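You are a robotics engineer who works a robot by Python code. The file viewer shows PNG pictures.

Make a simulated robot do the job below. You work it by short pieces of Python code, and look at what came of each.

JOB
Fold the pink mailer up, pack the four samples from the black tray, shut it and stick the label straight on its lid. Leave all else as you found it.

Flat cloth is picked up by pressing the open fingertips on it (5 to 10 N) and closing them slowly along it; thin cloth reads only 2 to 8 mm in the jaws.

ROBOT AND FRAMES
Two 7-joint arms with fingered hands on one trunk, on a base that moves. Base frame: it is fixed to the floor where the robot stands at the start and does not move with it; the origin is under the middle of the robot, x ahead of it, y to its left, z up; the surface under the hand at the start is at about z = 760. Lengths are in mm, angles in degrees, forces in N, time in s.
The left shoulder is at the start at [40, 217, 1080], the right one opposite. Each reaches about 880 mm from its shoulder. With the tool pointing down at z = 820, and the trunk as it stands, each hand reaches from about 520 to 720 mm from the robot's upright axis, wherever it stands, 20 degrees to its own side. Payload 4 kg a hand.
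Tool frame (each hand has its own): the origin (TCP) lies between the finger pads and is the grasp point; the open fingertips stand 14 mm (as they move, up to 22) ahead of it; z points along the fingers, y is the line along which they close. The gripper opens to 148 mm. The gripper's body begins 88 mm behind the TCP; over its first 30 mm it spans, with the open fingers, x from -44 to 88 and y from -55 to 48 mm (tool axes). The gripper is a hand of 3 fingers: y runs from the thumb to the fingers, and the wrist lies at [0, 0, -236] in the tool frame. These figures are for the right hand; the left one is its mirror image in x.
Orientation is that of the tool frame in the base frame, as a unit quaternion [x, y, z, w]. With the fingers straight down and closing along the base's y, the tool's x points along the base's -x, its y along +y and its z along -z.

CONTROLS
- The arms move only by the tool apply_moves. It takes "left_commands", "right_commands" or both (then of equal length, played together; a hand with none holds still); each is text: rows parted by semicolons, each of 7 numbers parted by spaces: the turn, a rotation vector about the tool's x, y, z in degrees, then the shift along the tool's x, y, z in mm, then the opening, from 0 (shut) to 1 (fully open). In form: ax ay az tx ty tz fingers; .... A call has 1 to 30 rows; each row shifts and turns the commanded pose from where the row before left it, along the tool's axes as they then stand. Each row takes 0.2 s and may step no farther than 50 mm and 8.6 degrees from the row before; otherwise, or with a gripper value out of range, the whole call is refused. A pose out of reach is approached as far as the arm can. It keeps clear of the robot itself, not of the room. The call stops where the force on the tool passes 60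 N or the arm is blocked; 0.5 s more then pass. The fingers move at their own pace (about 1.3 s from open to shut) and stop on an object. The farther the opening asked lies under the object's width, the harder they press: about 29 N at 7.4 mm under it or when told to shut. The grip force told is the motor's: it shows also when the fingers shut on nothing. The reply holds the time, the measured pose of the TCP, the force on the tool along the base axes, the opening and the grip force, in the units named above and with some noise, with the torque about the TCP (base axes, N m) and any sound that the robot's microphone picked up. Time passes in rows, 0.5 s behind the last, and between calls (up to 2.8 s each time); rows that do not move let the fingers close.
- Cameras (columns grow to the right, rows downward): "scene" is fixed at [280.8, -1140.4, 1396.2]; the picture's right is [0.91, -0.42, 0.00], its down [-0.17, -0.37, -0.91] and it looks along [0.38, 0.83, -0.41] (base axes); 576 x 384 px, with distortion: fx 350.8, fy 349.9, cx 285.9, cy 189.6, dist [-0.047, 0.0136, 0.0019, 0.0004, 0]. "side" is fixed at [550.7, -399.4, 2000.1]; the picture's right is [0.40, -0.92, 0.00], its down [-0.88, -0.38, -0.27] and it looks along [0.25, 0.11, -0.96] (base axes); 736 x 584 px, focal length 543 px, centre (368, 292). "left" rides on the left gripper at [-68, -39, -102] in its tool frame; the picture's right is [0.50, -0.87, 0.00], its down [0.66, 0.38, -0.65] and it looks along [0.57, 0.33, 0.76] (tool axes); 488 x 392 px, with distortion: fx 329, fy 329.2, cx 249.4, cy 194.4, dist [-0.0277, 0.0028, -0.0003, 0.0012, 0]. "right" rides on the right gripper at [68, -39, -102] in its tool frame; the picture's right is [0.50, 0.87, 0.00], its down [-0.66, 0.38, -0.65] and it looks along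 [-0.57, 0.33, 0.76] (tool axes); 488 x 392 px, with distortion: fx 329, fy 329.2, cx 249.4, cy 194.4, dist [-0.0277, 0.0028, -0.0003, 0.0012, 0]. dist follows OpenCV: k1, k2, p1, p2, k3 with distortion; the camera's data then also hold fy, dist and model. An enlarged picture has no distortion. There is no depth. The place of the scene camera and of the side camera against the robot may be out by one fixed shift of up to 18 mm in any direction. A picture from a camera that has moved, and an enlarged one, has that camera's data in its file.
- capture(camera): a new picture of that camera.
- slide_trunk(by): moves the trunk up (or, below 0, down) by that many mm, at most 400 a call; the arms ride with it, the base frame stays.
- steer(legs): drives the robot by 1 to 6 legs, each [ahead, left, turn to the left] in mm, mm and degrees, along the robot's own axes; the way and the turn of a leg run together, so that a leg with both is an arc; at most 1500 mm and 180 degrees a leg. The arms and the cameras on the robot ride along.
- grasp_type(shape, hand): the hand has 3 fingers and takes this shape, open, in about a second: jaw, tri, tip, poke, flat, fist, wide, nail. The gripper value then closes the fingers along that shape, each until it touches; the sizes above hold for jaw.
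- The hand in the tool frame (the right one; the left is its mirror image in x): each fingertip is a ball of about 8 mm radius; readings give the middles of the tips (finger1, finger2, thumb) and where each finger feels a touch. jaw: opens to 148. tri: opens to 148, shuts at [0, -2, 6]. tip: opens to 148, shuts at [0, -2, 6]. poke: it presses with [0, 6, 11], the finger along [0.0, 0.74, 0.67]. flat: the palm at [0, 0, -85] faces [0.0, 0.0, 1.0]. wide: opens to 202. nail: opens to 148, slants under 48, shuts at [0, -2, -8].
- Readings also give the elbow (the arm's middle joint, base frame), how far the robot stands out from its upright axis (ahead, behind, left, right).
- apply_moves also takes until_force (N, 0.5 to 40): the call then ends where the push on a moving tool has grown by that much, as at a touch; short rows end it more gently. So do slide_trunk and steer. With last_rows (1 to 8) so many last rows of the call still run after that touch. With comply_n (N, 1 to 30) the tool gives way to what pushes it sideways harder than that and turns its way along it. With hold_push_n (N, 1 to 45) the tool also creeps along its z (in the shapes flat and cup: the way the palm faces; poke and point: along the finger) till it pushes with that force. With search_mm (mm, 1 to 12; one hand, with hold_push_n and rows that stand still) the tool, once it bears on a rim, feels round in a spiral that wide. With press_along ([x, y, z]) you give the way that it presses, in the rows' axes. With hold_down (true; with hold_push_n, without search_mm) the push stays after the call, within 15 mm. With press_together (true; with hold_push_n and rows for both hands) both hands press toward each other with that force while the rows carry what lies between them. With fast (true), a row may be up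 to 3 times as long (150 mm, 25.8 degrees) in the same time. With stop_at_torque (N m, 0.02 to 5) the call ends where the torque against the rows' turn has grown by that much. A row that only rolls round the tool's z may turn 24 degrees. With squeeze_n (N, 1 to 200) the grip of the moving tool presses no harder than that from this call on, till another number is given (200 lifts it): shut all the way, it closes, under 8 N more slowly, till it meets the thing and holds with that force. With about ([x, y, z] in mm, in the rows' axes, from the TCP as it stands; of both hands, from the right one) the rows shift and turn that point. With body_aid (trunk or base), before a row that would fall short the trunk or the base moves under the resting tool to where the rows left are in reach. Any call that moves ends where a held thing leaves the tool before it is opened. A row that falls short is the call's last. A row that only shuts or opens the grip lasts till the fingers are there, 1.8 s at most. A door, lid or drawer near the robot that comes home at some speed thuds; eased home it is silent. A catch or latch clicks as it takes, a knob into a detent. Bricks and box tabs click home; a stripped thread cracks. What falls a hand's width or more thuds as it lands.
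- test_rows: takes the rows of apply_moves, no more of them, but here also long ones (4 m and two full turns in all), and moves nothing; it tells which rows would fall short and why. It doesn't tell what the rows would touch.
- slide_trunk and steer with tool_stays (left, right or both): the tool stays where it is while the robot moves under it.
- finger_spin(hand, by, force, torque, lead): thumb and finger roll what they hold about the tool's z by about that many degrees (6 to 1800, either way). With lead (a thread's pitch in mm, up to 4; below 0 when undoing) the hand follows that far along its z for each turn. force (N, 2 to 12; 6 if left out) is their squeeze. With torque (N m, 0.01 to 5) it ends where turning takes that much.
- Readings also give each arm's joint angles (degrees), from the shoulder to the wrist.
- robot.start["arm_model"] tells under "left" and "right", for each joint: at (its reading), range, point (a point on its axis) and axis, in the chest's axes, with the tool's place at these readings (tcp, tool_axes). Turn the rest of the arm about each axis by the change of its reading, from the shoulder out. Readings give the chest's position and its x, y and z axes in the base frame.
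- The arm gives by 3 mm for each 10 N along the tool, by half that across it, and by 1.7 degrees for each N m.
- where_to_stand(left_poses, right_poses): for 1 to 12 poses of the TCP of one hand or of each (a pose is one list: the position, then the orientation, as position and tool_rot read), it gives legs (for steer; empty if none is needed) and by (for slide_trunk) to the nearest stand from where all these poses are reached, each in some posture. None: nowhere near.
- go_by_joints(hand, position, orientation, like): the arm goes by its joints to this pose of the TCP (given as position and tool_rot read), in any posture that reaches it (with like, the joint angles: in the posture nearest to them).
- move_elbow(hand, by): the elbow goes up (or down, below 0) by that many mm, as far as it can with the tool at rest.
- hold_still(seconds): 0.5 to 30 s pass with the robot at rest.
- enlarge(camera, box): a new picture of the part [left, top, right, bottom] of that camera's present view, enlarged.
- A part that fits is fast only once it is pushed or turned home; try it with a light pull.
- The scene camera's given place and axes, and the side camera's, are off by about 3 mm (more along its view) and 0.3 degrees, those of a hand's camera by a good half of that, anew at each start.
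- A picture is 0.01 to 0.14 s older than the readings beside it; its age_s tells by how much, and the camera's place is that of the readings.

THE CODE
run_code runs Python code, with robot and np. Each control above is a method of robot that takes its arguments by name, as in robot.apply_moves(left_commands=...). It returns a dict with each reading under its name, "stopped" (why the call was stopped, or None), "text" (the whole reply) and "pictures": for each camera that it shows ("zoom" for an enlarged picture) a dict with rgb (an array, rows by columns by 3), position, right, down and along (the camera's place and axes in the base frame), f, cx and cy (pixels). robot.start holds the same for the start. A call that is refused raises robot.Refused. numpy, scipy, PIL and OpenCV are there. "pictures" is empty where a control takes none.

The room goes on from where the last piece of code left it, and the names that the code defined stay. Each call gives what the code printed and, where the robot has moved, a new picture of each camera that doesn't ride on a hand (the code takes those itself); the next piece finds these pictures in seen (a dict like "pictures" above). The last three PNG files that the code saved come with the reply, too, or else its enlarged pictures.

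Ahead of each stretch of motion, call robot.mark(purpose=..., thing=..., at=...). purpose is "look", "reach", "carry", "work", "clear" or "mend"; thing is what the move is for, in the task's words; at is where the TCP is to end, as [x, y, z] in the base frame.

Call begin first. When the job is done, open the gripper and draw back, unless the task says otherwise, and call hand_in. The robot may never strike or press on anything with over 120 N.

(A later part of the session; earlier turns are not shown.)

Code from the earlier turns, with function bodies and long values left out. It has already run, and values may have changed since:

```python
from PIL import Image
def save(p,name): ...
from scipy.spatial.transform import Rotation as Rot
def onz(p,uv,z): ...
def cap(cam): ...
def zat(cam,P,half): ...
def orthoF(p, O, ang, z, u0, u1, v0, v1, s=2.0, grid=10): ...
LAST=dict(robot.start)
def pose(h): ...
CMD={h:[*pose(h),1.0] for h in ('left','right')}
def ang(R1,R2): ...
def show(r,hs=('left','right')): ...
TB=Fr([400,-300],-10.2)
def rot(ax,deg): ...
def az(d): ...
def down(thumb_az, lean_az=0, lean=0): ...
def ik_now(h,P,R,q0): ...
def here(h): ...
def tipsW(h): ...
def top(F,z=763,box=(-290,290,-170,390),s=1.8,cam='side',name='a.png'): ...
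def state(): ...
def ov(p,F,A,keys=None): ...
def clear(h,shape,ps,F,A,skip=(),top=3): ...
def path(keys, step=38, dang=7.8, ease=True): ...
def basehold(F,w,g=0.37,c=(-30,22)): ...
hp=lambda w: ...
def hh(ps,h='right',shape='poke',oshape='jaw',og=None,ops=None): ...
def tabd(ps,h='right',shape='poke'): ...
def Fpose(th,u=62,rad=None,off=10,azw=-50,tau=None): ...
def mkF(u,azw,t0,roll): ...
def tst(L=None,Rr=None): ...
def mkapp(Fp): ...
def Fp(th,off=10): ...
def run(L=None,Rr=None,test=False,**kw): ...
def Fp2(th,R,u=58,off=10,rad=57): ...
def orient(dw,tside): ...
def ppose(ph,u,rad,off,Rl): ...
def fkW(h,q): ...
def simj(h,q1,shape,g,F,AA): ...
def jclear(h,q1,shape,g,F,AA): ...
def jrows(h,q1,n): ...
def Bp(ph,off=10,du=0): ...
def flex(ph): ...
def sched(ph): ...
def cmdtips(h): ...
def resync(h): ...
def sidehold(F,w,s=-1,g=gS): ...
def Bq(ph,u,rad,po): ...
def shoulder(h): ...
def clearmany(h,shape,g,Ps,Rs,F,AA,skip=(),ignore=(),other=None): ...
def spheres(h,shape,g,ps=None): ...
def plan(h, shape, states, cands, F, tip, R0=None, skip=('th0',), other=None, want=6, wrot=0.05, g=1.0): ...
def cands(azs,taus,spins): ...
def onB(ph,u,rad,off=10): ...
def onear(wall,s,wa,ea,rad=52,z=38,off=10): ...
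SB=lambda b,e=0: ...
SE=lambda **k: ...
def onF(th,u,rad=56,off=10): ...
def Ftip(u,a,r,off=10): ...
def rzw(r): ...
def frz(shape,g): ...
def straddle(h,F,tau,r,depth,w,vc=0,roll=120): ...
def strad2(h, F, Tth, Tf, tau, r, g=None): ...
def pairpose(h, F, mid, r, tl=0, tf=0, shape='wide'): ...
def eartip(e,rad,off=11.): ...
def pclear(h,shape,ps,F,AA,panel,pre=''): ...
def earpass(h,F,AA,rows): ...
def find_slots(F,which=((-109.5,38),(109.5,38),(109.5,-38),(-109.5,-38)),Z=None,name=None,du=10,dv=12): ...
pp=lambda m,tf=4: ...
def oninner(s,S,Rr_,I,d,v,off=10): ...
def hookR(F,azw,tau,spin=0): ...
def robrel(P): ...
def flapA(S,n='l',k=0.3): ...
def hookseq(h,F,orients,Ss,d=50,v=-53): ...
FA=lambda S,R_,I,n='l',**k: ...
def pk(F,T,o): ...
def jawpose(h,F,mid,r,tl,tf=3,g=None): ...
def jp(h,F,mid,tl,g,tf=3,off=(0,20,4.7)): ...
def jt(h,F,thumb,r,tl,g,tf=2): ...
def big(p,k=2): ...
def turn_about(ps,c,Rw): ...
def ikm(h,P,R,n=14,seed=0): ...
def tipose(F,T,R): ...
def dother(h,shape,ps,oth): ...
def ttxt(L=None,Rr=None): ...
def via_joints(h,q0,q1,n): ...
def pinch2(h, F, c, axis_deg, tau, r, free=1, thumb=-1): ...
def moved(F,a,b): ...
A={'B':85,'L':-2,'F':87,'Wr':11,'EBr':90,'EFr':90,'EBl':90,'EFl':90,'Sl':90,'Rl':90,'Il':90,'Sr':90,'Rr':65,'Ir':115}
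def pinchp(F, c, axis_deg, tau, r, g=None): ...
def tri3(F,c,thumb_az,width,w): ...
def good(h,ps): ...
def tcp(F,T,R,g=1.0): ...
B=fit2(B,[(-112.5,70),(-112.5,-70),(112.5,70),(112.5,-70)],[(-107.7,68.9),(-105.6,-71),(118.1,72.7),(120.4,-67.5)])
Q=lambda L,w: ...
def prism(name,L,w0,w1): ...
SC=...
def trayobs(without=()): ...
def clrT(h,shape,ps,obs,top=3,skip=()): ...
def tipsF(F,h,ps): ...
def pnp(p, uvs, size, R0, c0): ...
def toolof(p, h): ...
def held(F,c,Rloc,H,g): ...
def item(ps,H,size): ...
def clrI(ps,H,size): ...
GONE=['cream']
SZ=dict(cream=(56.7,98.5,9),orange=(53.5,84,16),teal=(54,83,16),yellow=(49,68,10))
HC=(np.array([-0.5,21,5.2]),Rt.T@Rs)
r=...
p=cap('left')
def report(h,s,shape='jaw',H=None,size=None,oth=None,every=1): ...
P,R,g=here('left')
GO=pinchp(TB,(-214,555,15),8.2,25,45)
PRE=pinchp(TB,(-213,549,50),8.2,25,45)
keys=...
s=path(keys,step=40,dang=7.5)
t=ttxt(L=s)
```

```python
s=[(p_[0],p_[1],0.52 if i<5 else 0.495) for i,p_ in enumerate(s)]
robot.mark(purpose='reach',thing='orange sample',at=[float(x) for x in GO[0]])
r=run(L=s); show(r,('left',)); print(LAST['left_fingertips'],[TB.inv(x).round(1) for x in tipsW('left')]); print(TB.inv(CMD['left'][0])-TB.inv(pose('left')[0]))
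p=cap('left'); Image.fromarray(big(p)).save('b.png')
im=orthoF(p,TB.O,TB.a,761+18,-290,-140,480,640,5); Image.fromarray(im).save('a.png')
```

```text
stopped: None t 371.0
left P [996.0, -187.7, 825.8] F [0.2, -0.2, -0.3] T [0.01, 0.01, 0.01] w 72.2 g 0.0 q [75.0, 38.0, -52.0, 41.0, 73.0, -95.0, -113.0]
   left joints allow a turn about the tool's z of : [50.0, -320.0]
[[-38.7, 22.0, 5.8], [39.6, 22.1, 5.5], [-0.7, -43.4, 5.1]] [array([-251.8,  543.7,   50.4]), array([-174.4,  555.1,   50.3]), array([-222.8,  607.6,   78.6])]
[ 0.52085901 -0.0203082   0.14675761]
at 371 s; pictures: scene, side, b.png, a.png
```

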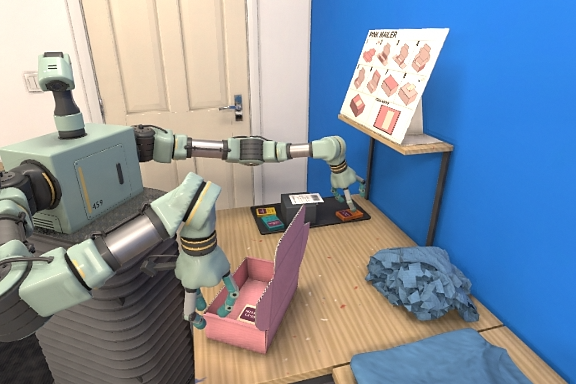

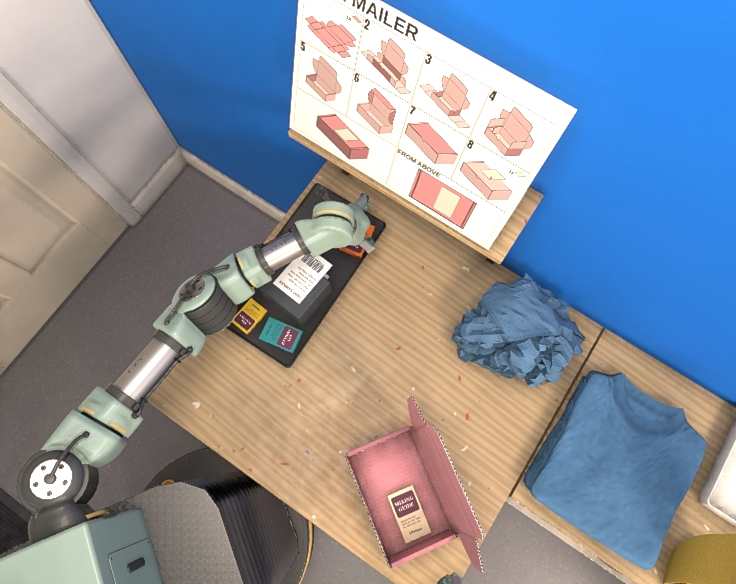

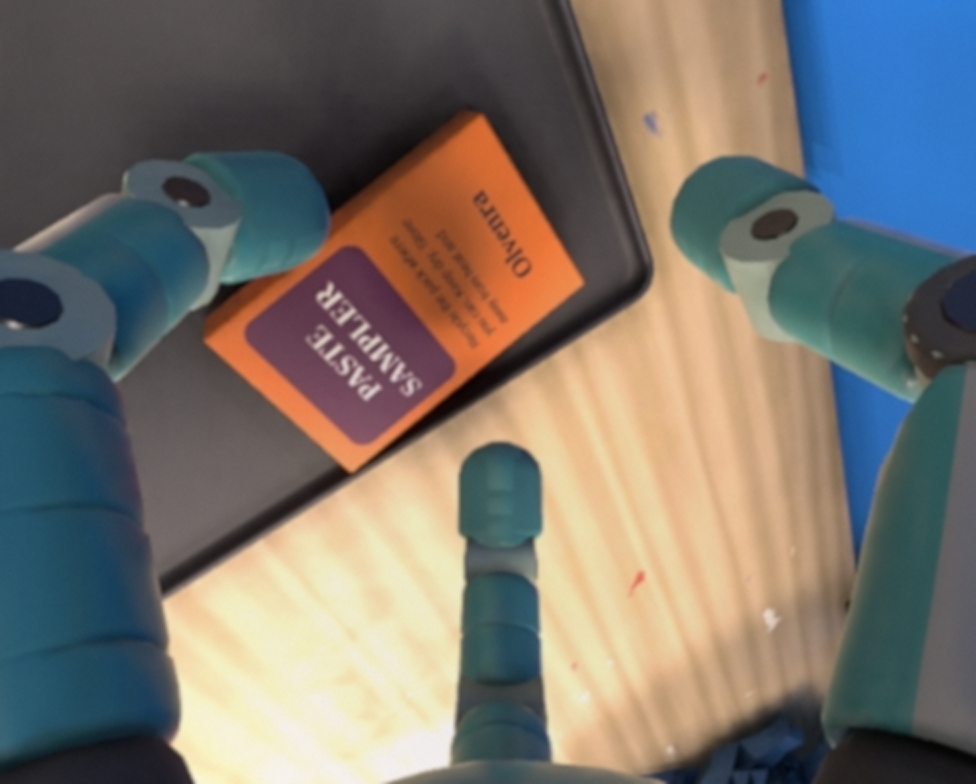

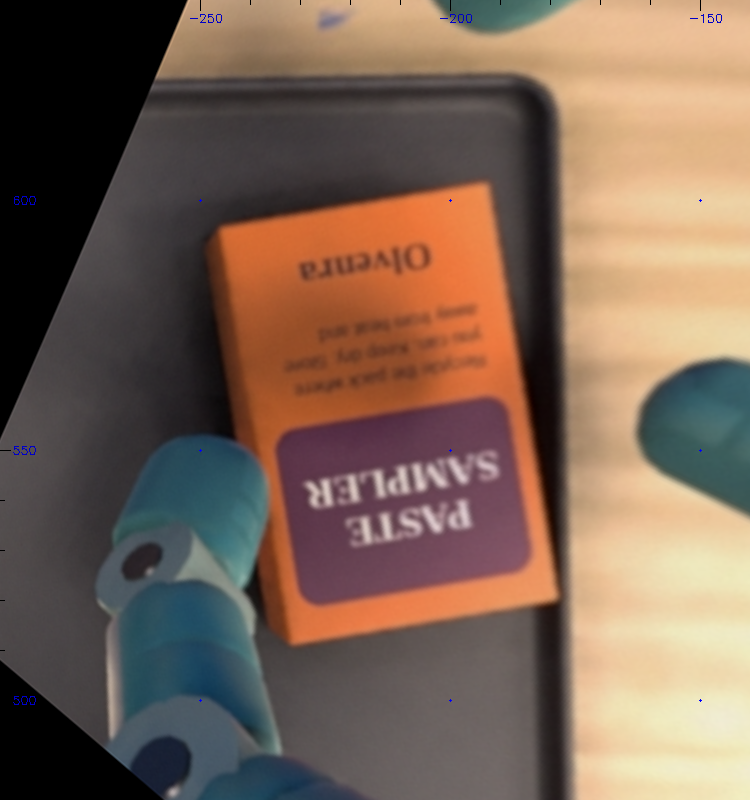

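```python
ks=[(-212,555,38),(-212,555.5,27),(-212,555.5,20),(-215,555,17.6),(-218,554.5,15.5),(-220,554.2,14.3)]
s=[pinchp(TB,k,9.4,25,44.6,0.495) for k in ks]
r=run(L=s,until_force=3); show(r,('left',)); T=[TB.inv(x).round(1) for x in tipsW('left')]; print(T)
if max(T[0][2],T[1][2])<16.5:
    P,R,g=here('left'); P1=P+TB.d((2,0.3,0))
    robot.mark(purpose='work',thing='orange sample',at=[float(x) for x in P1])
    r=run(L=[(P1,R,0.35)]*7,squeeze_n=8); show(r,('left',)); print(LAST['left_fingertips'],[TB.inv(x).round(1) for x in tipsW('left')])
p=cap('left'); Image.fromarray(big(p)).save('b.png')
save(zat('scene',TB.p((-214,550,40)),45),'a.png')
```

```text
stopped: None t 373.6
left P [1001.1, -182.9, 791.0] F [-0.5, 0.1, -0.3] T [0.03, 0.01, -0.04] w 72.2 g 0.1 q [73.0, 36.0, -52.0, 35.0, 70.0, -88.0, -117.0]
   left joints allow a turn about the tool's z of : [50.0, -300.0]
[array([-256.9,  547.1,   15.5]), array([-179.7,  560.1,   15.5]), array([-229.4,  611.6,   43.8])]
stopped: None t 375.0
left P [1002.0, -184.9, 790.7] F [-0.3, -0.2, -0.9] T [0.01, -0.01, -0.01] w 55.3 g 8.2 q [73.0, 36.0, -52.0, 35.0, 70.0, -87.0, -117.0]
   left_mean force : [0.09, 0.02, -0.24]
   left_touch : [[-28.8, 14.1, 5.0], [27.7, 15.3, 5.2], None]
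   right_mean force : [-0.1, -0.37, -0.05]
   left joints allow a turn about the tool's z of : [50.0, -300.0]
[[-32.9, 13.9, 4.4], [32.9, 15.3, 4.7], [0.3, -28.9, 4.3]] [array([-250.6,  556. ,   20. ]), array([-185.5,  565.9,   18.8]), array([-224.3,  599.8,   38. ])]
at 375 s; pictures: scene, side, b.png, a.png
```

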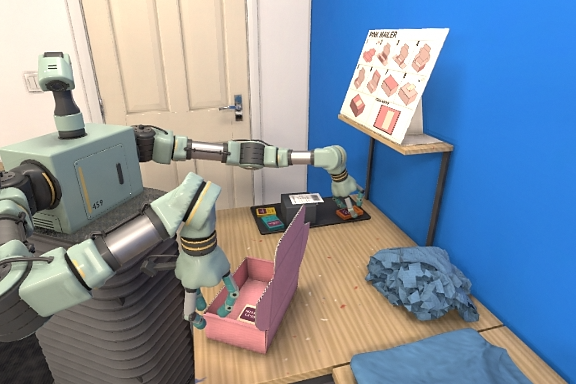

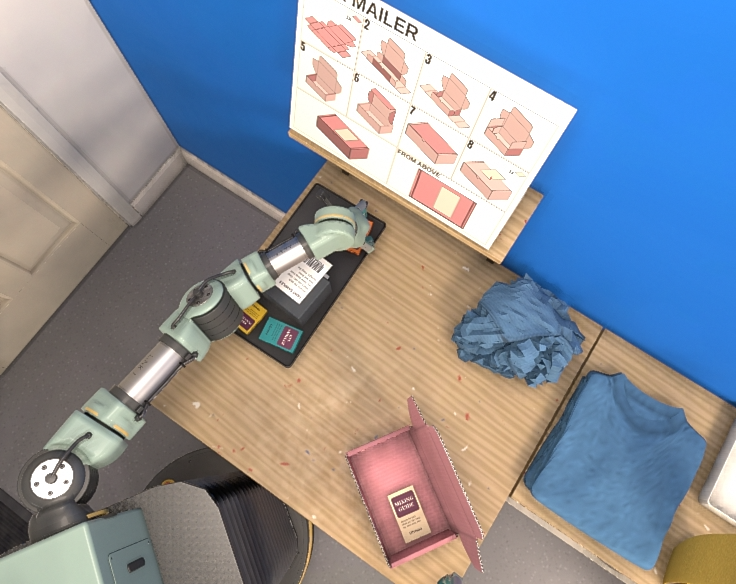

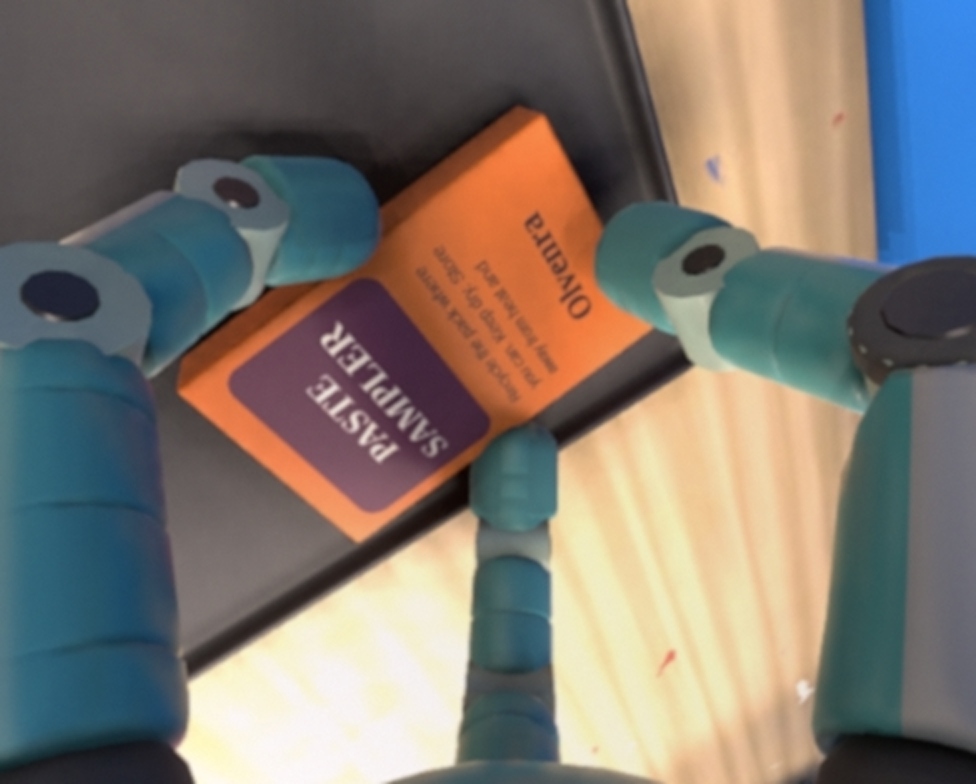

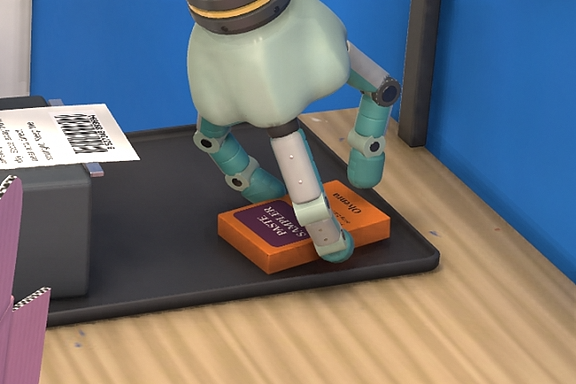

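```python
c,Rs,e=pnp(p,np.array([(180,391),(359,542),(658,326),(544,116)])/2-0.25,(53.8,85),TB.M,TB.p((-218,560,22)))
print(TB.inv(c),np.degrees(Rot.from_matrix(TB.M.T@Rs).as_rotvec()).round(1),e)
Pt,Rt=pose('left'); Rs=TB.M@rot('w',9.4); HO=(Rt.T@(TB.p((-218,560.5,23))-Pt),Rt.T@Rs); print(HO[0])
GONE=['cream','orange']; g=0.35
P,R,_=here('left')
keys=[here('left'),(P+TB.d((3,-4,22)),R,g),held(TB,(-150,535,72),rot('w',9),HO,g),held(TB,(-70,400,118),rot('w',-5),HO,g),
 held(B,(-170,-25,135),rot('w',8),HO,g),held(B,(-10,-10,130),rot('u',3),HO,g),held(B,(38,-1,95),rot('u',2),HO,g),held(B,(41,2,48),rot('u',1),HO,g)]
s=path(keys,step=34,dang=6); report('left',s,H=HO,size=SZ['orange']); print(ttxt(L=s))
for gg in (0.35,0.48):
    ps=held(B,(41,2,26.5),rot('u',1),HO,gg); print(clear('left','jaw',ps,B,A,top=4),tipsF(B,'left',ps))
```

```text
[-220.13271899  561.44145118   20.36468833] [ 5.1 -0.5 10.3] 0.06733336287373959
[-0.05378449 13.48678969  1.08947801]
0 [-211.  565.   59.] [  74   38  -51   41   72  -95 -112] 0.1 [(30.0, 'f20.0', 'rimR_s3')] [(38.2, 'f10.0', 'table')] (28.7, 'rimR_s3') 568.3
1 [-180.  557.   70.] [  76   35  -52   42   72  -98 -107] 0.0 [(43.1, 'f12.0', 'label')] [(49.2, 'f20.0', 'table')] (39.2, 'rimR_s3') 538.3
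2 [-150.  545.   80.] [  76   33  -52   45   73 -102 -102] 0.0 [(40.0, 'f12.0', 'label')] [(59.0, 'f20.0', 'table')] (49.1, 'rimR_s1') 506.9
3 [-129.  522.   92.] [  74   35  -51   55   77 -109  -96] 0.1 [(43.4, 'f11.5', 'label')] [(71.5, 'f20.0', 'table')] (56.2, 'label') 477.6
4 [-112.  494.  103.] [  73   36  -51   65   82 -116  -90] 0.0 [(52.9, 'f11.0', 'label')] [(82.4, 'f20.0', 'table')] (55.3, 'disp_s1') 449.2
5 [-97. 466. 113.] [  72   37  -51   74   87 -122  -83] 0.0 [(56.7, 'f11.0', 'disp_s1')] [(91.8, 'f20.0', 'table')] (64.7, 'disp_s1') 421.6
6 [-82. 436. 120.] [  72   38  -52   81   92 -126  -77] 0.0 [(68.8, 'f10.5', 'disp_s1')] [(99.4, 'f20.0', 'table')] (79.7, 'disp_s1') 394.7
7 [-66. 407. 125.] [  72   38  -54   88   97 -130  -71] 0.0 [(85.9, 'f11.0', 'disp_s1')] [(104.6, 'f20.0', 'table')] (96.4, 'disp_s1') 368.2
8 [-51. 377. 129.] [  73   38  -56   94  101 -133  -66] 0.0 [(101.9, 'f11.0', 'disp_s1')] [(95.8, 'f22.0', 'Wl')] (111.7, 'disp_s1') 343.1
9 [-36. 346. 133.] [  74   38  -59   99  105 -134  -61] 0.0 [(117.1, 'f11.0', 'disp_s1')] [(81.0, 'f22.0', 'Wl')] (111.7, 'Wl') 319.4
10 [-23. 315. 136.] [  76   37  -61  104  108 -136  -56] 0.0 [(131.6, 'f11.5', 'disp_s0')] [(76.5, 'f21.0', 'Wl')] (91.2, 'Wl') 296.9
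11 [ -8. 285. 139.] [  77   36  -64  109  111 -137  -52] 0.0 [(149.9, 'f11.0', 'disp_s0')] [(73.9, 'f20.5', 'Wl')] (68.3, 'Wl') 275.4
12 [  8. 255. 140.] [  79   34  -66  112  113 -137  -49] 0.0 [(172.3, 'f11.0', 'disp_s0')] [(66.3, 'th0.5', 'Wl')] (54.4, 'Wl') 254.3
13 [ 26. 226. 142.] [  80   31  -68  114  115 -137  -46] 0.0 [(187.0, 'f10.5', 'rimR_s1')] [(57.6, 'th0.5', 'Wl')] (57.7, 'Wl') 232.9
14 [ 50. 202. 142.] [  81   28  -70  115  115 -137  -44] 0.0 [(204.9, 'f11.0', 'rimR_s0')] [(49.0, 'f20.0', 'Rl')] (47.7, 'Rl') 208.3
15 [ 78. 183. 141.] [  82   23  -71  113  114 -137  -42] 0.0 [(228.6, 'f11.0', 'rimR_s0')] [(51.9, 'f20.0', 'Il')] (46.6, 'Rl') 180.0
16 [108. 168. 141.] [  82   18  -72  110  112 -138  -43] 0.0 [(254.6, 'f11.5', 'rimR_s0')] [(47.7, 'f10.0', 'Rl')] (45.3, 'Il') 150.8
17 [139. 155. 139.] [  81   13  -71  106  109 -138  -44] 0.0 [(280.9, 'f12.0', 'rimR_s0')] [(50.0, 'th0.5', 'L')] (46.9, 'F') 121.7
18 [171. 142. 138.] [  80    8  -71  101  106 -138  -47] 0.0 [(307.8, 'f12.0', 'rimR_s0')] [(43.9, 'th0.5', 'L')] (47.7, 'F') 93.4
19 [200. 128. 129.] [  78    3  -70   96  103 -137  -49] 0.0 [(331.9, 'f12.0', 'rimR_s0')] [(37.6, 'th0.5', 'L')] (43.1, 'F') 65.6
20 [222. 120. 105.] [  75   -1  -69   91   96 -136  -53] 0.0 [(345.0, 'f12.0', 'rimR_s0')] [(29.7, 'th0.5', 'L')] (33.3, 'F') 50.2
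21 [227. 120.  72.] [  70   -2  -69   89   90 -133  -57] 0.0 [(339.2, 'f12.0', 'rimR_s0')] [(16.9, 'f21.5', 'Ir')] (30.7, 'B') 41.8
22 [227. 120.  55.] [  68   -2  -69   88   87 -131  -59] 0.0 [(335.6, 'f12.0', 'rimR_s0')] [(9.0, 'f22.0', 'Ir')] (28.9, 'B') 38.4
OK
[(5.1, 'f22.0', 'Ir'), (7.5, 'f22.0', 'Rr'), (9.1, 'f22.0', 'EFr'), (9.4, 'f20.0', 'base')] {'th0.0': [40.9, 46.7, 42.9], 'f10.0': [11.7, 0.9, 20.7], 'f20.0': [70.4, 1.2, 20.4], 'wrist': [42.9, -90.1, 245.4], 'cam': [-32.2, 5.3, 148.0]}
[(1.6, 'f22.0', 'Ir'), (3.9, 'f22.0', 'Rr'), (5.6, 'f21.5', 'Ir'), (5.6, 'f22.0', 'EFr')] {'th0.0': [40.9, 55.4, 47.1], 'f10.0': [3.3, -3.5, 18.7], 'f20.0': [78.7, -3.1, 18.2], 'wrist': [42.9, -90.1, 245.4], 'cam': [-32.2, 5.3, 148.0]}
at 375 s; pictures: scene, side
```

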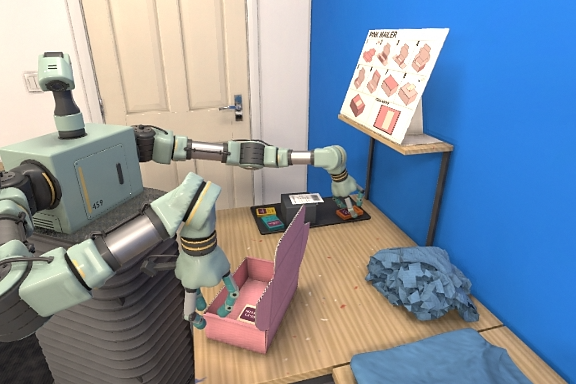

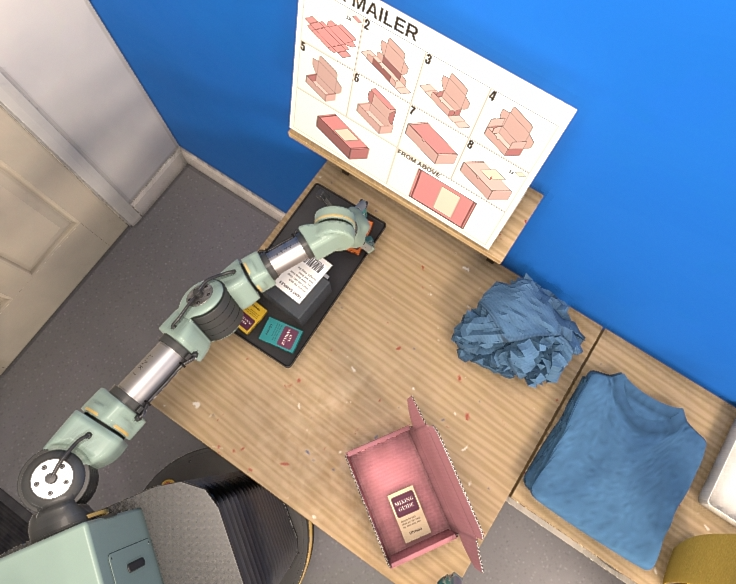

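```python
HO=(Rt.T@(TB.p((-218.5,561,21))-Pt),Rt.T@(TB.M@rot('w',9.8)@rot('u',3)))
keys=[here('left'),(P+TB.d((3,-4,22)),R,g),held(TB,(-150,535,70),rot('w',9)@rot('u',3),HO,g),held(TB,(-70,400,116),rot('w',-5)@rot('u',3),HO,g),
 held(B,(-170,-25,133),rot('w',8)@rot('u',3),HO,g),held(B,(-10,-10,128),rot('u',3),HO,g),held(B,(35,-1,95),rot('u',2),HO,g),held(B,(38,2,48),rot('u',1),HO,g)]
s=[(P+[0,0,5],R,g),(P+TB.d((1,-1,14)),R,g)]+path([(P+TB.d((1,-1,14)),R,g),(P+TB.d((12,-6,32)),R,g)]+keys[2:],step=34,dang=6)
t=ttxt(L=s); print(t); print(min(clrI(ps,HO,SZ['orange']) for ps in s[3:]),min(clear('left','jaw',ps,B,A,top=1) for ps in s[3:]))
if t=='OK':
    robot.mark(purpose='carry',thing='orange sample',at=[float(x) for x in s[-1][0]-[0,0,22]])
    r=run(L=s); show(r,('left',)); print([B.inv(x).round(1) for x in tipsW('left')])
    p=cap('left'); Image.fromarray(big(p)).save('b.png')
    save(zat('scene',B.p((0,0,60)),70),'a.png')
```

```text
OK
(28.9, 'B') [(13.5, 'f22.0', 'Ir')]
stopped: None t 381.4
left P [480.1, -544.0, 817.8] F [0.9, 0.7, 0.5] T [-0.04, 0.01, 0.02] w 55.0 g 7.9 q [70.0, -1.0, -70.0, 86.0, 90.0, -128.0, -60.0]
   left_touch : [[-27.1, 13.9, 5.5], [27.7, 15.1, 4.6], None]
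   left joints allow a turn about the tool's z of : [110.0, -230.0]
[array([ 6.1,  3. , 47.5]), array([71.9,  2.2, 46.2]), array([39.2, 42.5, 64.3])]
at 381 s; pictures: scene, side, b.png, a.png
```

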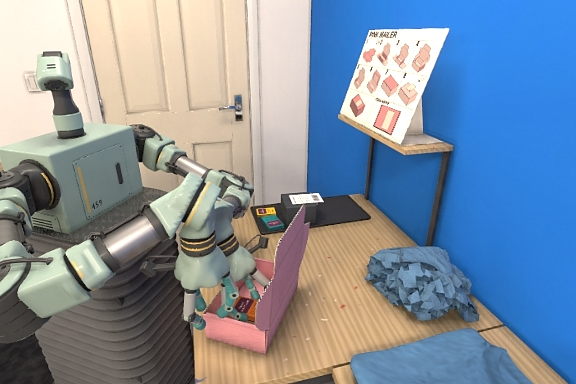

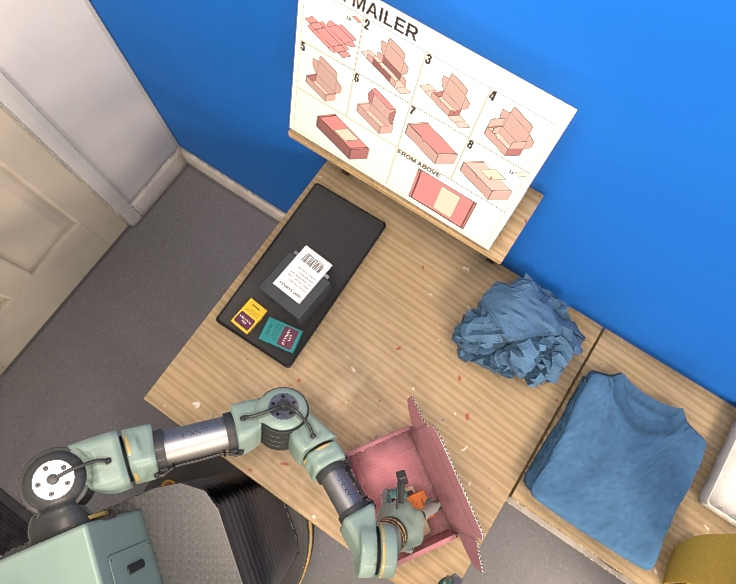

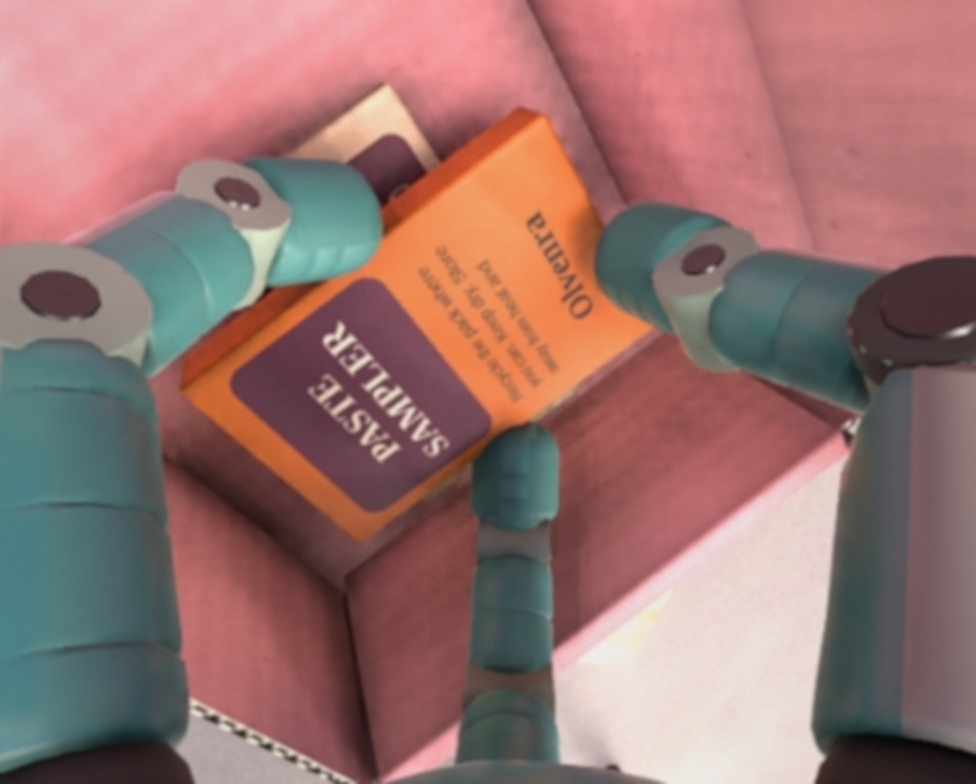

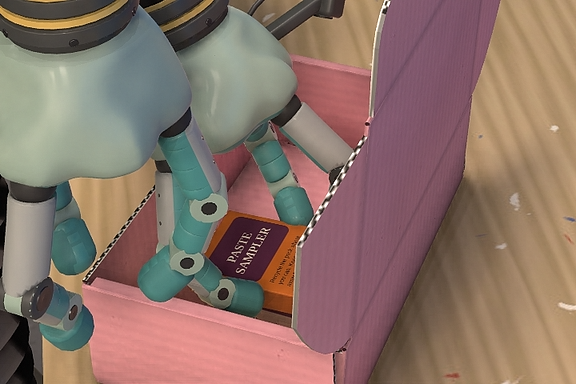

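```python
P,R,g=here('left')
r=run(L=[(P+[0,0,-z],R,g) for z in (8,15,20,24,28)],until_force=2); show(r,('left',)); print([B.inv(x).round(1) for x in tipsW('left')])
if r['stopped'] and B.inv(tipsW('left')[1])[2]<31:
    P,R,g=here('left')
    robot.mark(purpose='clear',thing='orange sample',at=[float(x) for x in P+[0,0,60]])
    r=run(L=[(P+[0,0,0.5],R,0.49),(P+[0,0,1],R,0.49),(P+[0,0,9],R,0.49),(P+B.d((0,-2,32)),R,0.49),(P+B.d((-4,-6,62)),R,0.49)],squeeze_n=200); show(r,('left',))
p=cap('left'); Image.fromarray(big(p)).save('b.png')
Z2=top(TB,z=761+17,box=(-380,-130,190,370),s=4.0,name='a.png')
save(zat('scene',TB.p((-260,280,30)),45),'c.png')
```

```text
stopped: stopped in row 5 (left hand): the force on the tool changed by as much as was asked; the commanded pose now lies on the row's line, as far along as the tool got t 383.4
left P [480.8, -544.1, 794.2] F [-0.2, -0.2, 0.7] T [-0.03, 0.05, -0.02] w 54.8 g 8.0 q [67.0, -1.0, -70.0, 85.0, 86.0, -126.0, -63.0]
   left_touch : [[-27.4, 12.2, 5.6], [27.6, 14.0, 5.1], None]
   left joints allow a turn about the tool's z of : [100.0, -250.0]
   stopped in row 5 (left hand) : the force on the tool changed by as much as was asked; the commanded pose now lies on the row's line, as far along as the tool got
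[array([ 5.6,  4.4, 23.7]), array([71.6,  4.4, 23.2]), array([38.7, 43.1, 40.6])]
stopped: None t 385.7
left P [479.1, -536.6, 857.0] F [-0.4, 0.4, 0.0] T [0.01, 0.03, -0.02] w 72.2 g 0.0 q [76.0, 0.0, -70.0, 89.0, 99.0, -133.0, -55.0]
   left joints allow a turn about the tool's z of : [120.0, -230.0]
at 386 s; pictures: scene, side, b.png, a.png, c.png
```

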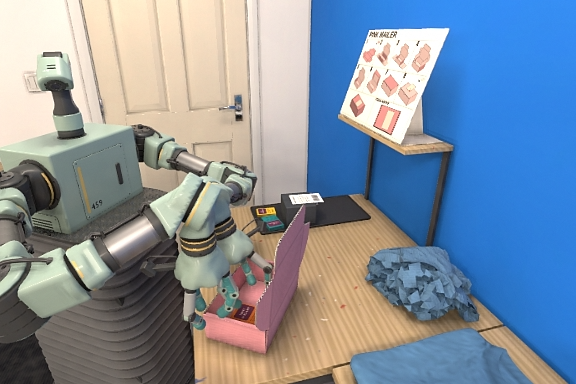

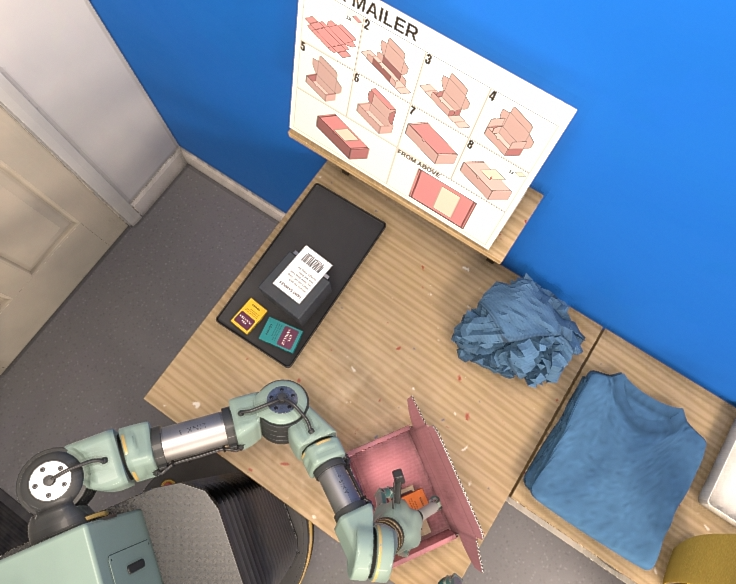

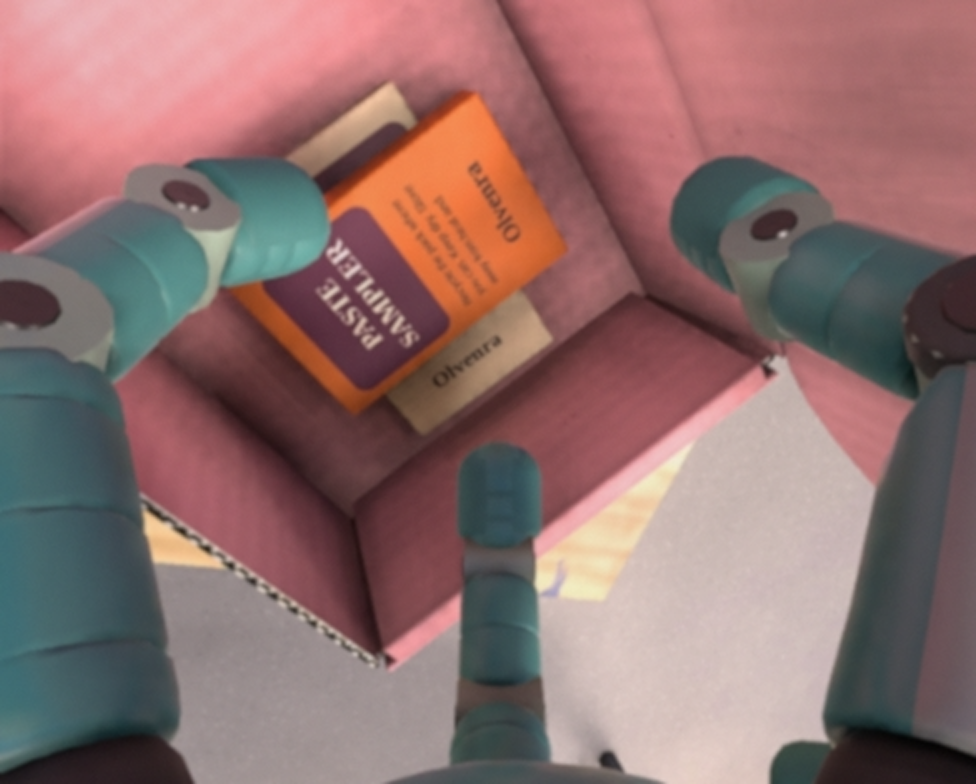

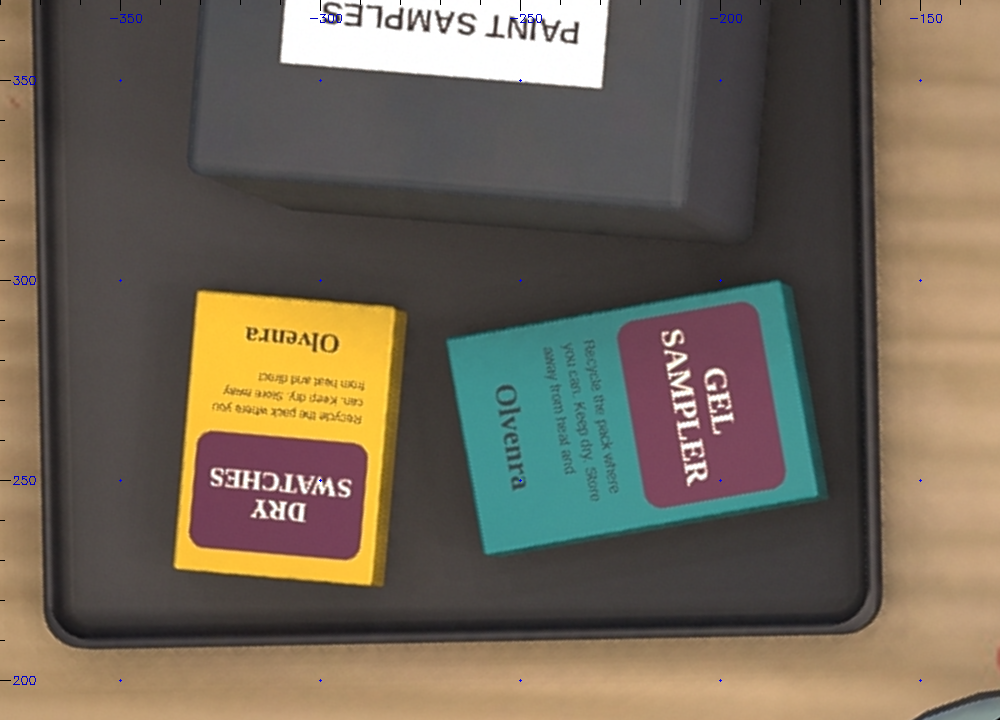

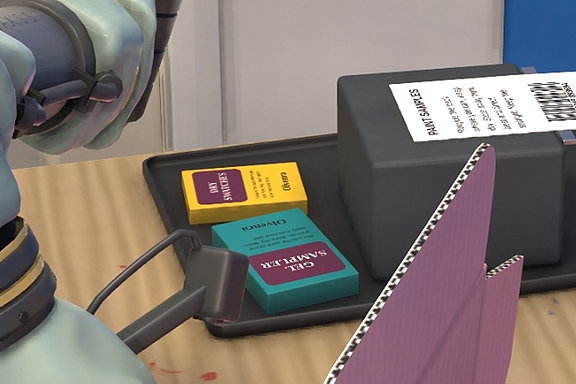

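```python
print([B.inv(onz(p,np.array(uv)/2-0.25,761+26.5)).round(1) for uv in [(476,94),(567,247),(355,413)]])
SC['teal']=([(-258,231.3),(-175.1,245.5),(-184.5,300),(-267.6,285.5)],19.5); SC['yellow']=([(-336.7,228),(-287.2,224),(-281.7,293.5),(-330.8,297.3)],16)
def g3(c,azm,off,r,w,F=TB): return (F.p(np.array([c[0],c[1],w+6.])-az(azm)*off),F.R(down(azm)),(r-8)/74)
GT=g3((-221.3,265.5),279,11.5,52.5,14.5); print(clrT('left','jaw',GT,trayobs(GONE),8),tipsF(TB,'left',GT),good('left',GT))
PRE=g3((-219,258),279,11.5,52.5,60)
P,R,g=here('left')
keys=[here('left'),(B.p((15,-2,128)),B.R(down(105,270,22)),0.49),(B.p((-130,-20,135)),B.R(down(175,270,10)),0.6),(TB.p((-90,235,130)),TB.R(down(220)),0.6),(TB.p((-195,255,105)),TB.R(down(270)),0.6),PRE]
s=path(keys,step=40,dang=8); s=[(a,b,0.49 if i<4 else PRE[2]) for i,(a,b,_) in enumerate(s)]; report('left',s,every=2); print(len(s),ttxt(L=s)); print(min(clrT('left','jaw',ps,trayobs(GONE),1) for ps in s),min(clear('left','jaw',ps,B,A,top=1) for ps in s))
```

```text
[array([ 9.3, 45.3, 26.5]), array([61.8, 46.3, 26.5]), array([ 63.5, -36.7,  26.5])]
[(0.8, 'f20.0', 'yellow_s1'), (0.8, 'f20.0', 'yellow_s2'), (0.9, 'f20.0', 'yellow_top'), (0.9, 'th0.0', 'rimF_s2'), (0.9, 'th0.0', 'rimF_top'), (1.1, 'f10.0', 'teal_s1'), (1.1, 'f10.0', 'teal_s2'), (1.5, 'f20.5', 'yellow_s1')] {'th0.0': [-214.9, 225.0, 14.5], 'f10.0': [-182.3, 309.9, 14.5], 'f20.0': [-272.1, 295.7, 14.5], 'wrist': [-223.1, 276.9, 256.5], 'cam': [-143.3, 246.0, 126.5]} [[73, 67, -79, 108, 117, -107, 116]]
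0 [208. 120. 117.] [  79    2  -71   91  105 -134  -44] 0.0 [(336.3, 'f11.5', 'rimR_s0')] [(28.4, 'th0.5', 'L')]  52.1
2 [182. 126. 130.] [  83    6  -74   95  111 -132  -27] 0.0 [(323.5, 'f11.0', 'rimR_s0')] [(42.1, 'th0.5', 'L')]  69.2
4 [154. 138. 132.] [  86   10  -76   97  116 -130  -13] 0.0 [(302.3, 'f10.5', 'rimR_s0')] [(36.6, 'f10.0', 'F')]  91.1
6 [125. 156. 134.] [  88   15  -78   98  119 -127   -1] 0.0 [(282.5, 'cam', 'rimR_s0')] [(37.1, 'f10.0', 'F')]  120.2
8 [ 94. 174. 135.] [  89   21  -79  100  121 -124   10] 0.0 [(248.6, 'th0.0', 'rimR_s0')] [(39.5, 'f10.0', 'F')]  154.8
10 [ 64. 188. 135.] [  90   26  -80  102  124 -120   21] 0.0 [(212.3, 'th0.0', 'rimR_s1')] [(41.0, 'f10.0', 'Il')]  191.1
12 [ 34. 199. 135.] [  93   30  -83  103  126 -118   33] 0.3 [(181.1, 'th0.0', 'rimR_s1')] [(44.2, 'f10.0', 'Rl')]  217.8
14 [  3. 209. 134.] [  95   35  -86  104  128 -116   45] 0.0 [(154.9, 'th0.0', 'rimR_s0')] [(54.3, 'f10.0', 'Rl')]  246.6
16 [-29. 219. 133.] [  97   39  -90  105  130 -114   57] 0.0 [(134.4, 'th0.0', 'rimR_s0')] [(71.4, 'f10.0', 'Rl')]  278.0
18 [-60. 228. 132.] [  99   44  -92  106  132 -112   67] 0.0 [(120.0, 'th0.0', 'rimR_s0')] [(94.6, 'f10.0', 'Rl')]  311.7
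20 [-92. 236. 130.] [ 101   49  -95  107  133 -110   78] 0.0 [(96.3, 'f20.0', 'disp_s0')] [(115.9, 'f10.0', 'table')]  347.5
22 [-124.  241.  127.] [ 103   53  -98  109  133 -109   90] 0.0 [(57.7, 'f20.0', 'disp_s0')] [(112.5, 'f10.0', 'table')]  371.5
24 [-157.  245.  119.] [ 104   58 -101  111  131 -107  102] 0.0 [(34.2, 'f20.0', 'disp_s0')] [(105.4, 'f10.0', 'table')]  390.7
26 [-192.  254.  107.] [ 105   63 -104  112  129 -105  112] 0.0 [(29.6, 'f20.0', 'disp_s0')] [(92.5, 'f10.0', 'table')]  420.6
28 [-221.  269.   66.] [ 100   67 -105  110  122 -100  115] 0.0 [(7.8, 'f10.0', 'disp_s0')] [(52.0, 'f10.0', 'table')]  457.6
29 OK
[(7.8, 'f10.0', 'disp_s0')] [(28.4, 'th0.5', 'L')]
at 386 s; pictures: scene, side
```

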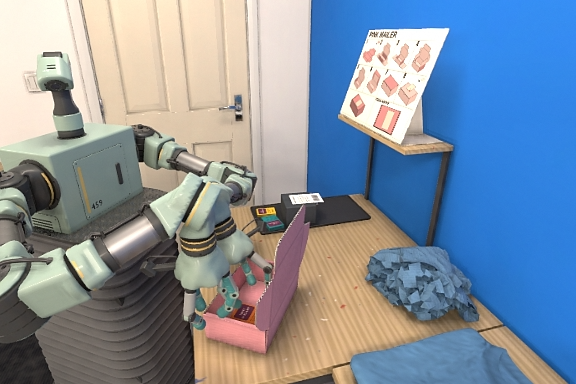

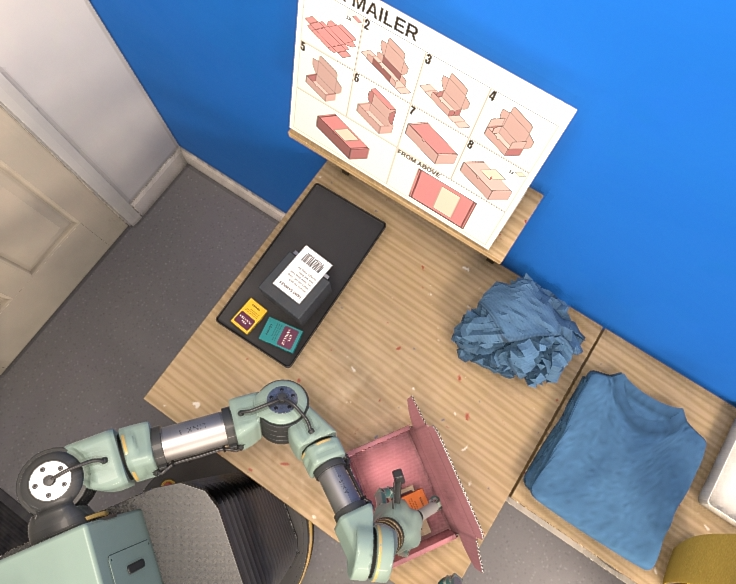

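```python
robot.mark(purpose='reach',thing='teal sample',at=[float(x) for x in GT[0]])
r=run(L=s); show(r,('left',)); print(LAST['left_fingertips'],[TB.inv(x).round(1) for x in tipsW('left')]); print(TB.inv(CMD['left'][0])-TB.inv(pose('left')[0]))
p=cap('left'); Image.fromarray(big(p)).save('b.png')
im=orthoF(p,TB.O,TB.a,761+19.5,-350,-140,195,345,4.5); Image.fromarray(im).save('a.png')
```

```text
stopped: None t 392.9
left P [707.0, -131.6, 829.0] F [0.8, 1.8, -0.2] T [0.0, -0.01, 0.04] w 88.2 g 0.1 q [101.0, 66.0, -106.0, 109.0, 123.0, -99.0, 114.0]
   left joints allow a turn about the tool's z of : [320.0, -60.0]
[[-44.6, 26.4, 5.4], [45.1, 26.5, 5.7], [0.0, -52.1, 5.9]] [array([-179.9,  305. ,   62.6]), array([-268.6,  291.8,   62.1]), array([-212.4,  220.8,   62.3])]
[-0.69544069 -2.96856546 -2.        ]
at 393 s; pictures: scene, side, b.png, a.png
```

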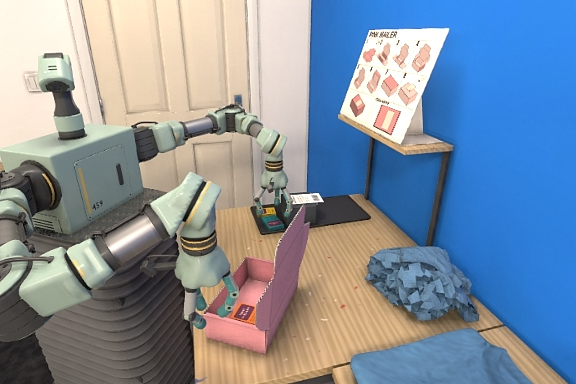

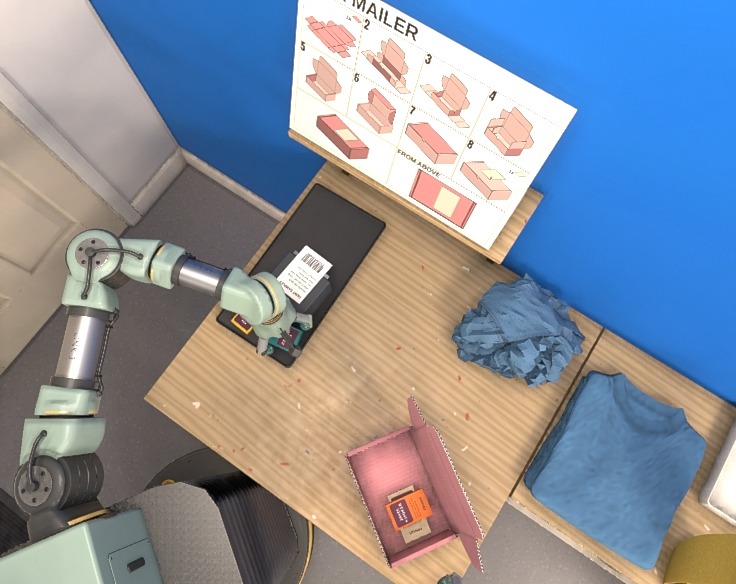

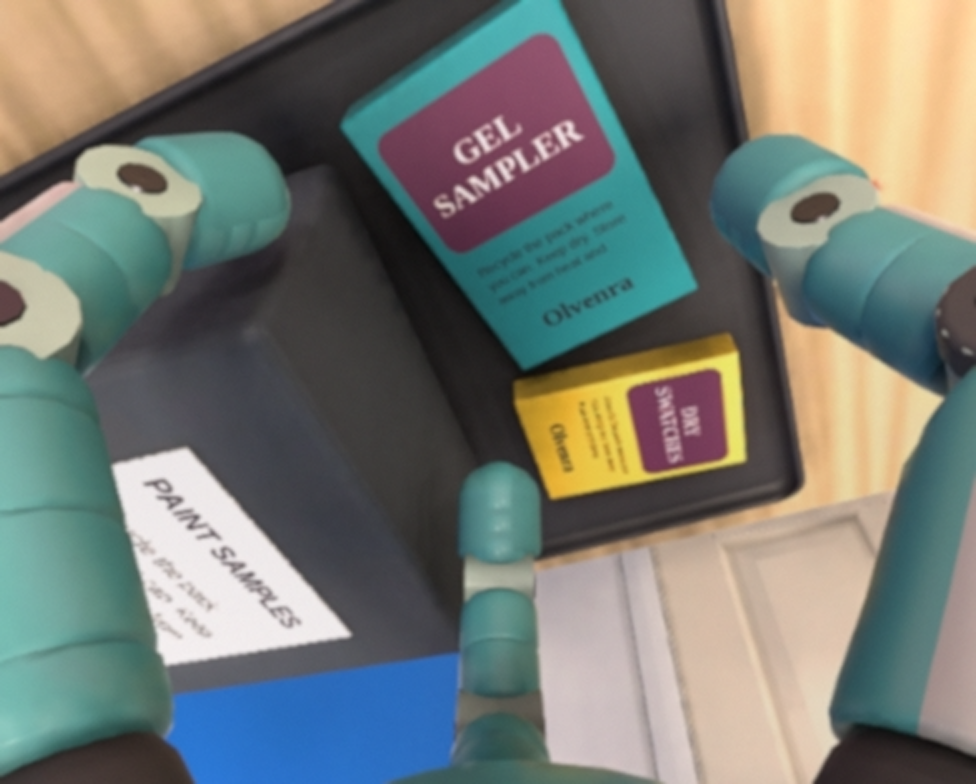

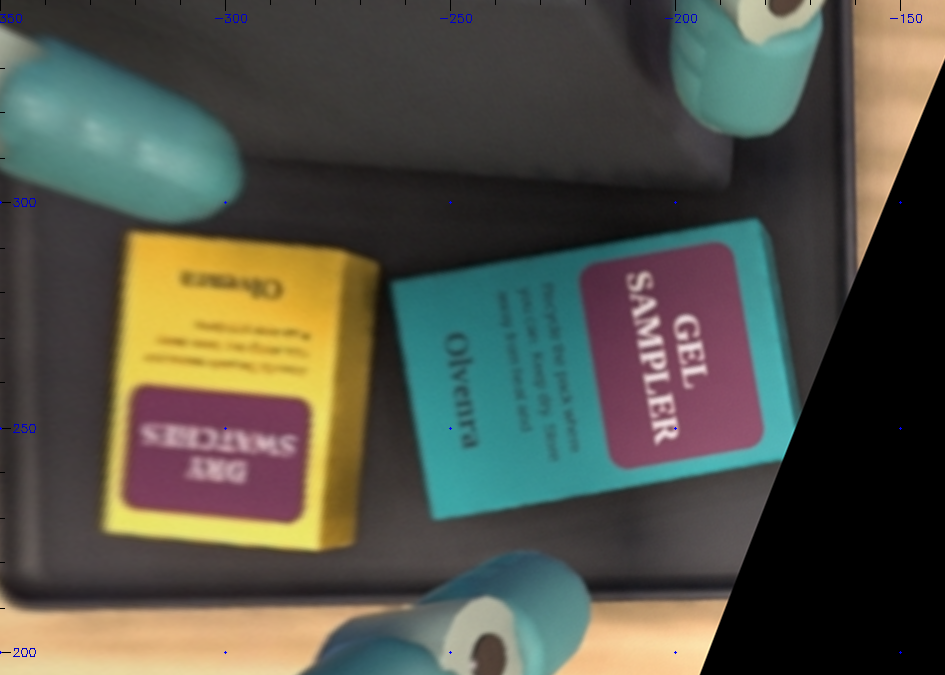

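```python
Pt,Rt=toolof(p,'left'); print(TB.inv(Pt).round(1),TB.inv(CMD['left'][0]).round(1),TB.inv(pose('left')[0]).round(1),ang(Rt,CMD['left'][1]))
SC['teal']=([(-256.2,229.3),(-173.1,243.4),(-182.7,297.6),(-266.1,283.5)],16.5); SC['yellow']=([(-335.1,226.1),(-285,222),(-279.1,291.7),(-329,295.5)],13)
GT=g3((-219.5,263.5),279.5,12,52.5,12)
s=[g3((-219.3,261+2.5*min(1,f*1.6)),279.5,12,52.5,60-48*f) for f in (0.3,0.6,0.8,0.92,1.0)]
print([clrT('left','jaw',ps,trayobs(GONE),1) for ps in s])
r=run(L=s,until_force=3); show(r,('left',)); T=[TB.inv(x).round(1) for x in tipsW('left')]; print(T)
if max(t[2] for t in T)<15:
    P,R,g=here('left'); P1=P+TB.d((0,-1,0))
    robot.mark(purpose='work',thing='teal sample',at=[float(x) for x in P1])
    r=run(L=[(P1,R,0.42)]*5,squeeze_n=8); show(r,('left',)); print(LAST['left_fingertips'],[TB.inv(x).round(1) for x in tipsW('left')])
p=cap('left'); Image.fromarray(big(p)).save('b.png')
save(zat('scene',TB.p((-230,270,40)),45),'a.png')
```

```text
[-220.6  273.1   67.4] [-220.8  269.4   66. ] [-220.1  272.3   68. ] 0.5783061256851928
[[(5.5, 'f10.0', 'disp_s0')], [(5.3, 'f10.0', 'disp_s0')], [(3.2, 'f20.0', 'teal_s2')], [(0.3, 'f20.0', 'yellow_s1')], [(-1.7, 'th0.0', 'rimF_s2')]]
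stopped: None t 395.4
left P [713.1, -132.9, 779.7] F [-0.5, 0.6, 0.3] T [0.0, 0.0, 0.02] w 88.2 g 0.1 q [94.0, 66.0, -106.0, 107.0, 116.0, -92.0, 111.0]
   left joints allow a turn about the tool's z of : [290.0, -60.0]
[array([-179.9,  311.5,   13.3]), array([-268.6,  297.7,   12.8]), array([-211.8,  227.1,   13. ])]
stopped: None t 396.7
left P [712.0, -133.7, 780.0] F [0.3, -1.5, 0.0] T [-0.02, 0.0, 0.0] w 70.0 g 7.7 q [94.0, 66.0, -106.0, 107.0, 116.0, -92.0, 111.0]
   left_mean force : [0.16, -0.86, 0.12]
   left_touch : [[-34.5, 18.2, 6.4], [33.4, 14.4, 5.0], [0.8, -38.8, 5.6]]
   right_mean force : [0.02, 0.13, 0.0]
   left joints allow a turn about the tool's z of : [290.0, -60.0]
[[-37.5, 23.0, 6.6], [33.4, 20.8, 5.0], [-0.6, -44.6, 6.7]] [array([-185.4,  306.1,   12.4]), array([-255.1,  293. ,   13.8]), array([-211.4,  233.6,   12.6])]
at 397 s; pictures: scene, side, b.png, a.png
```

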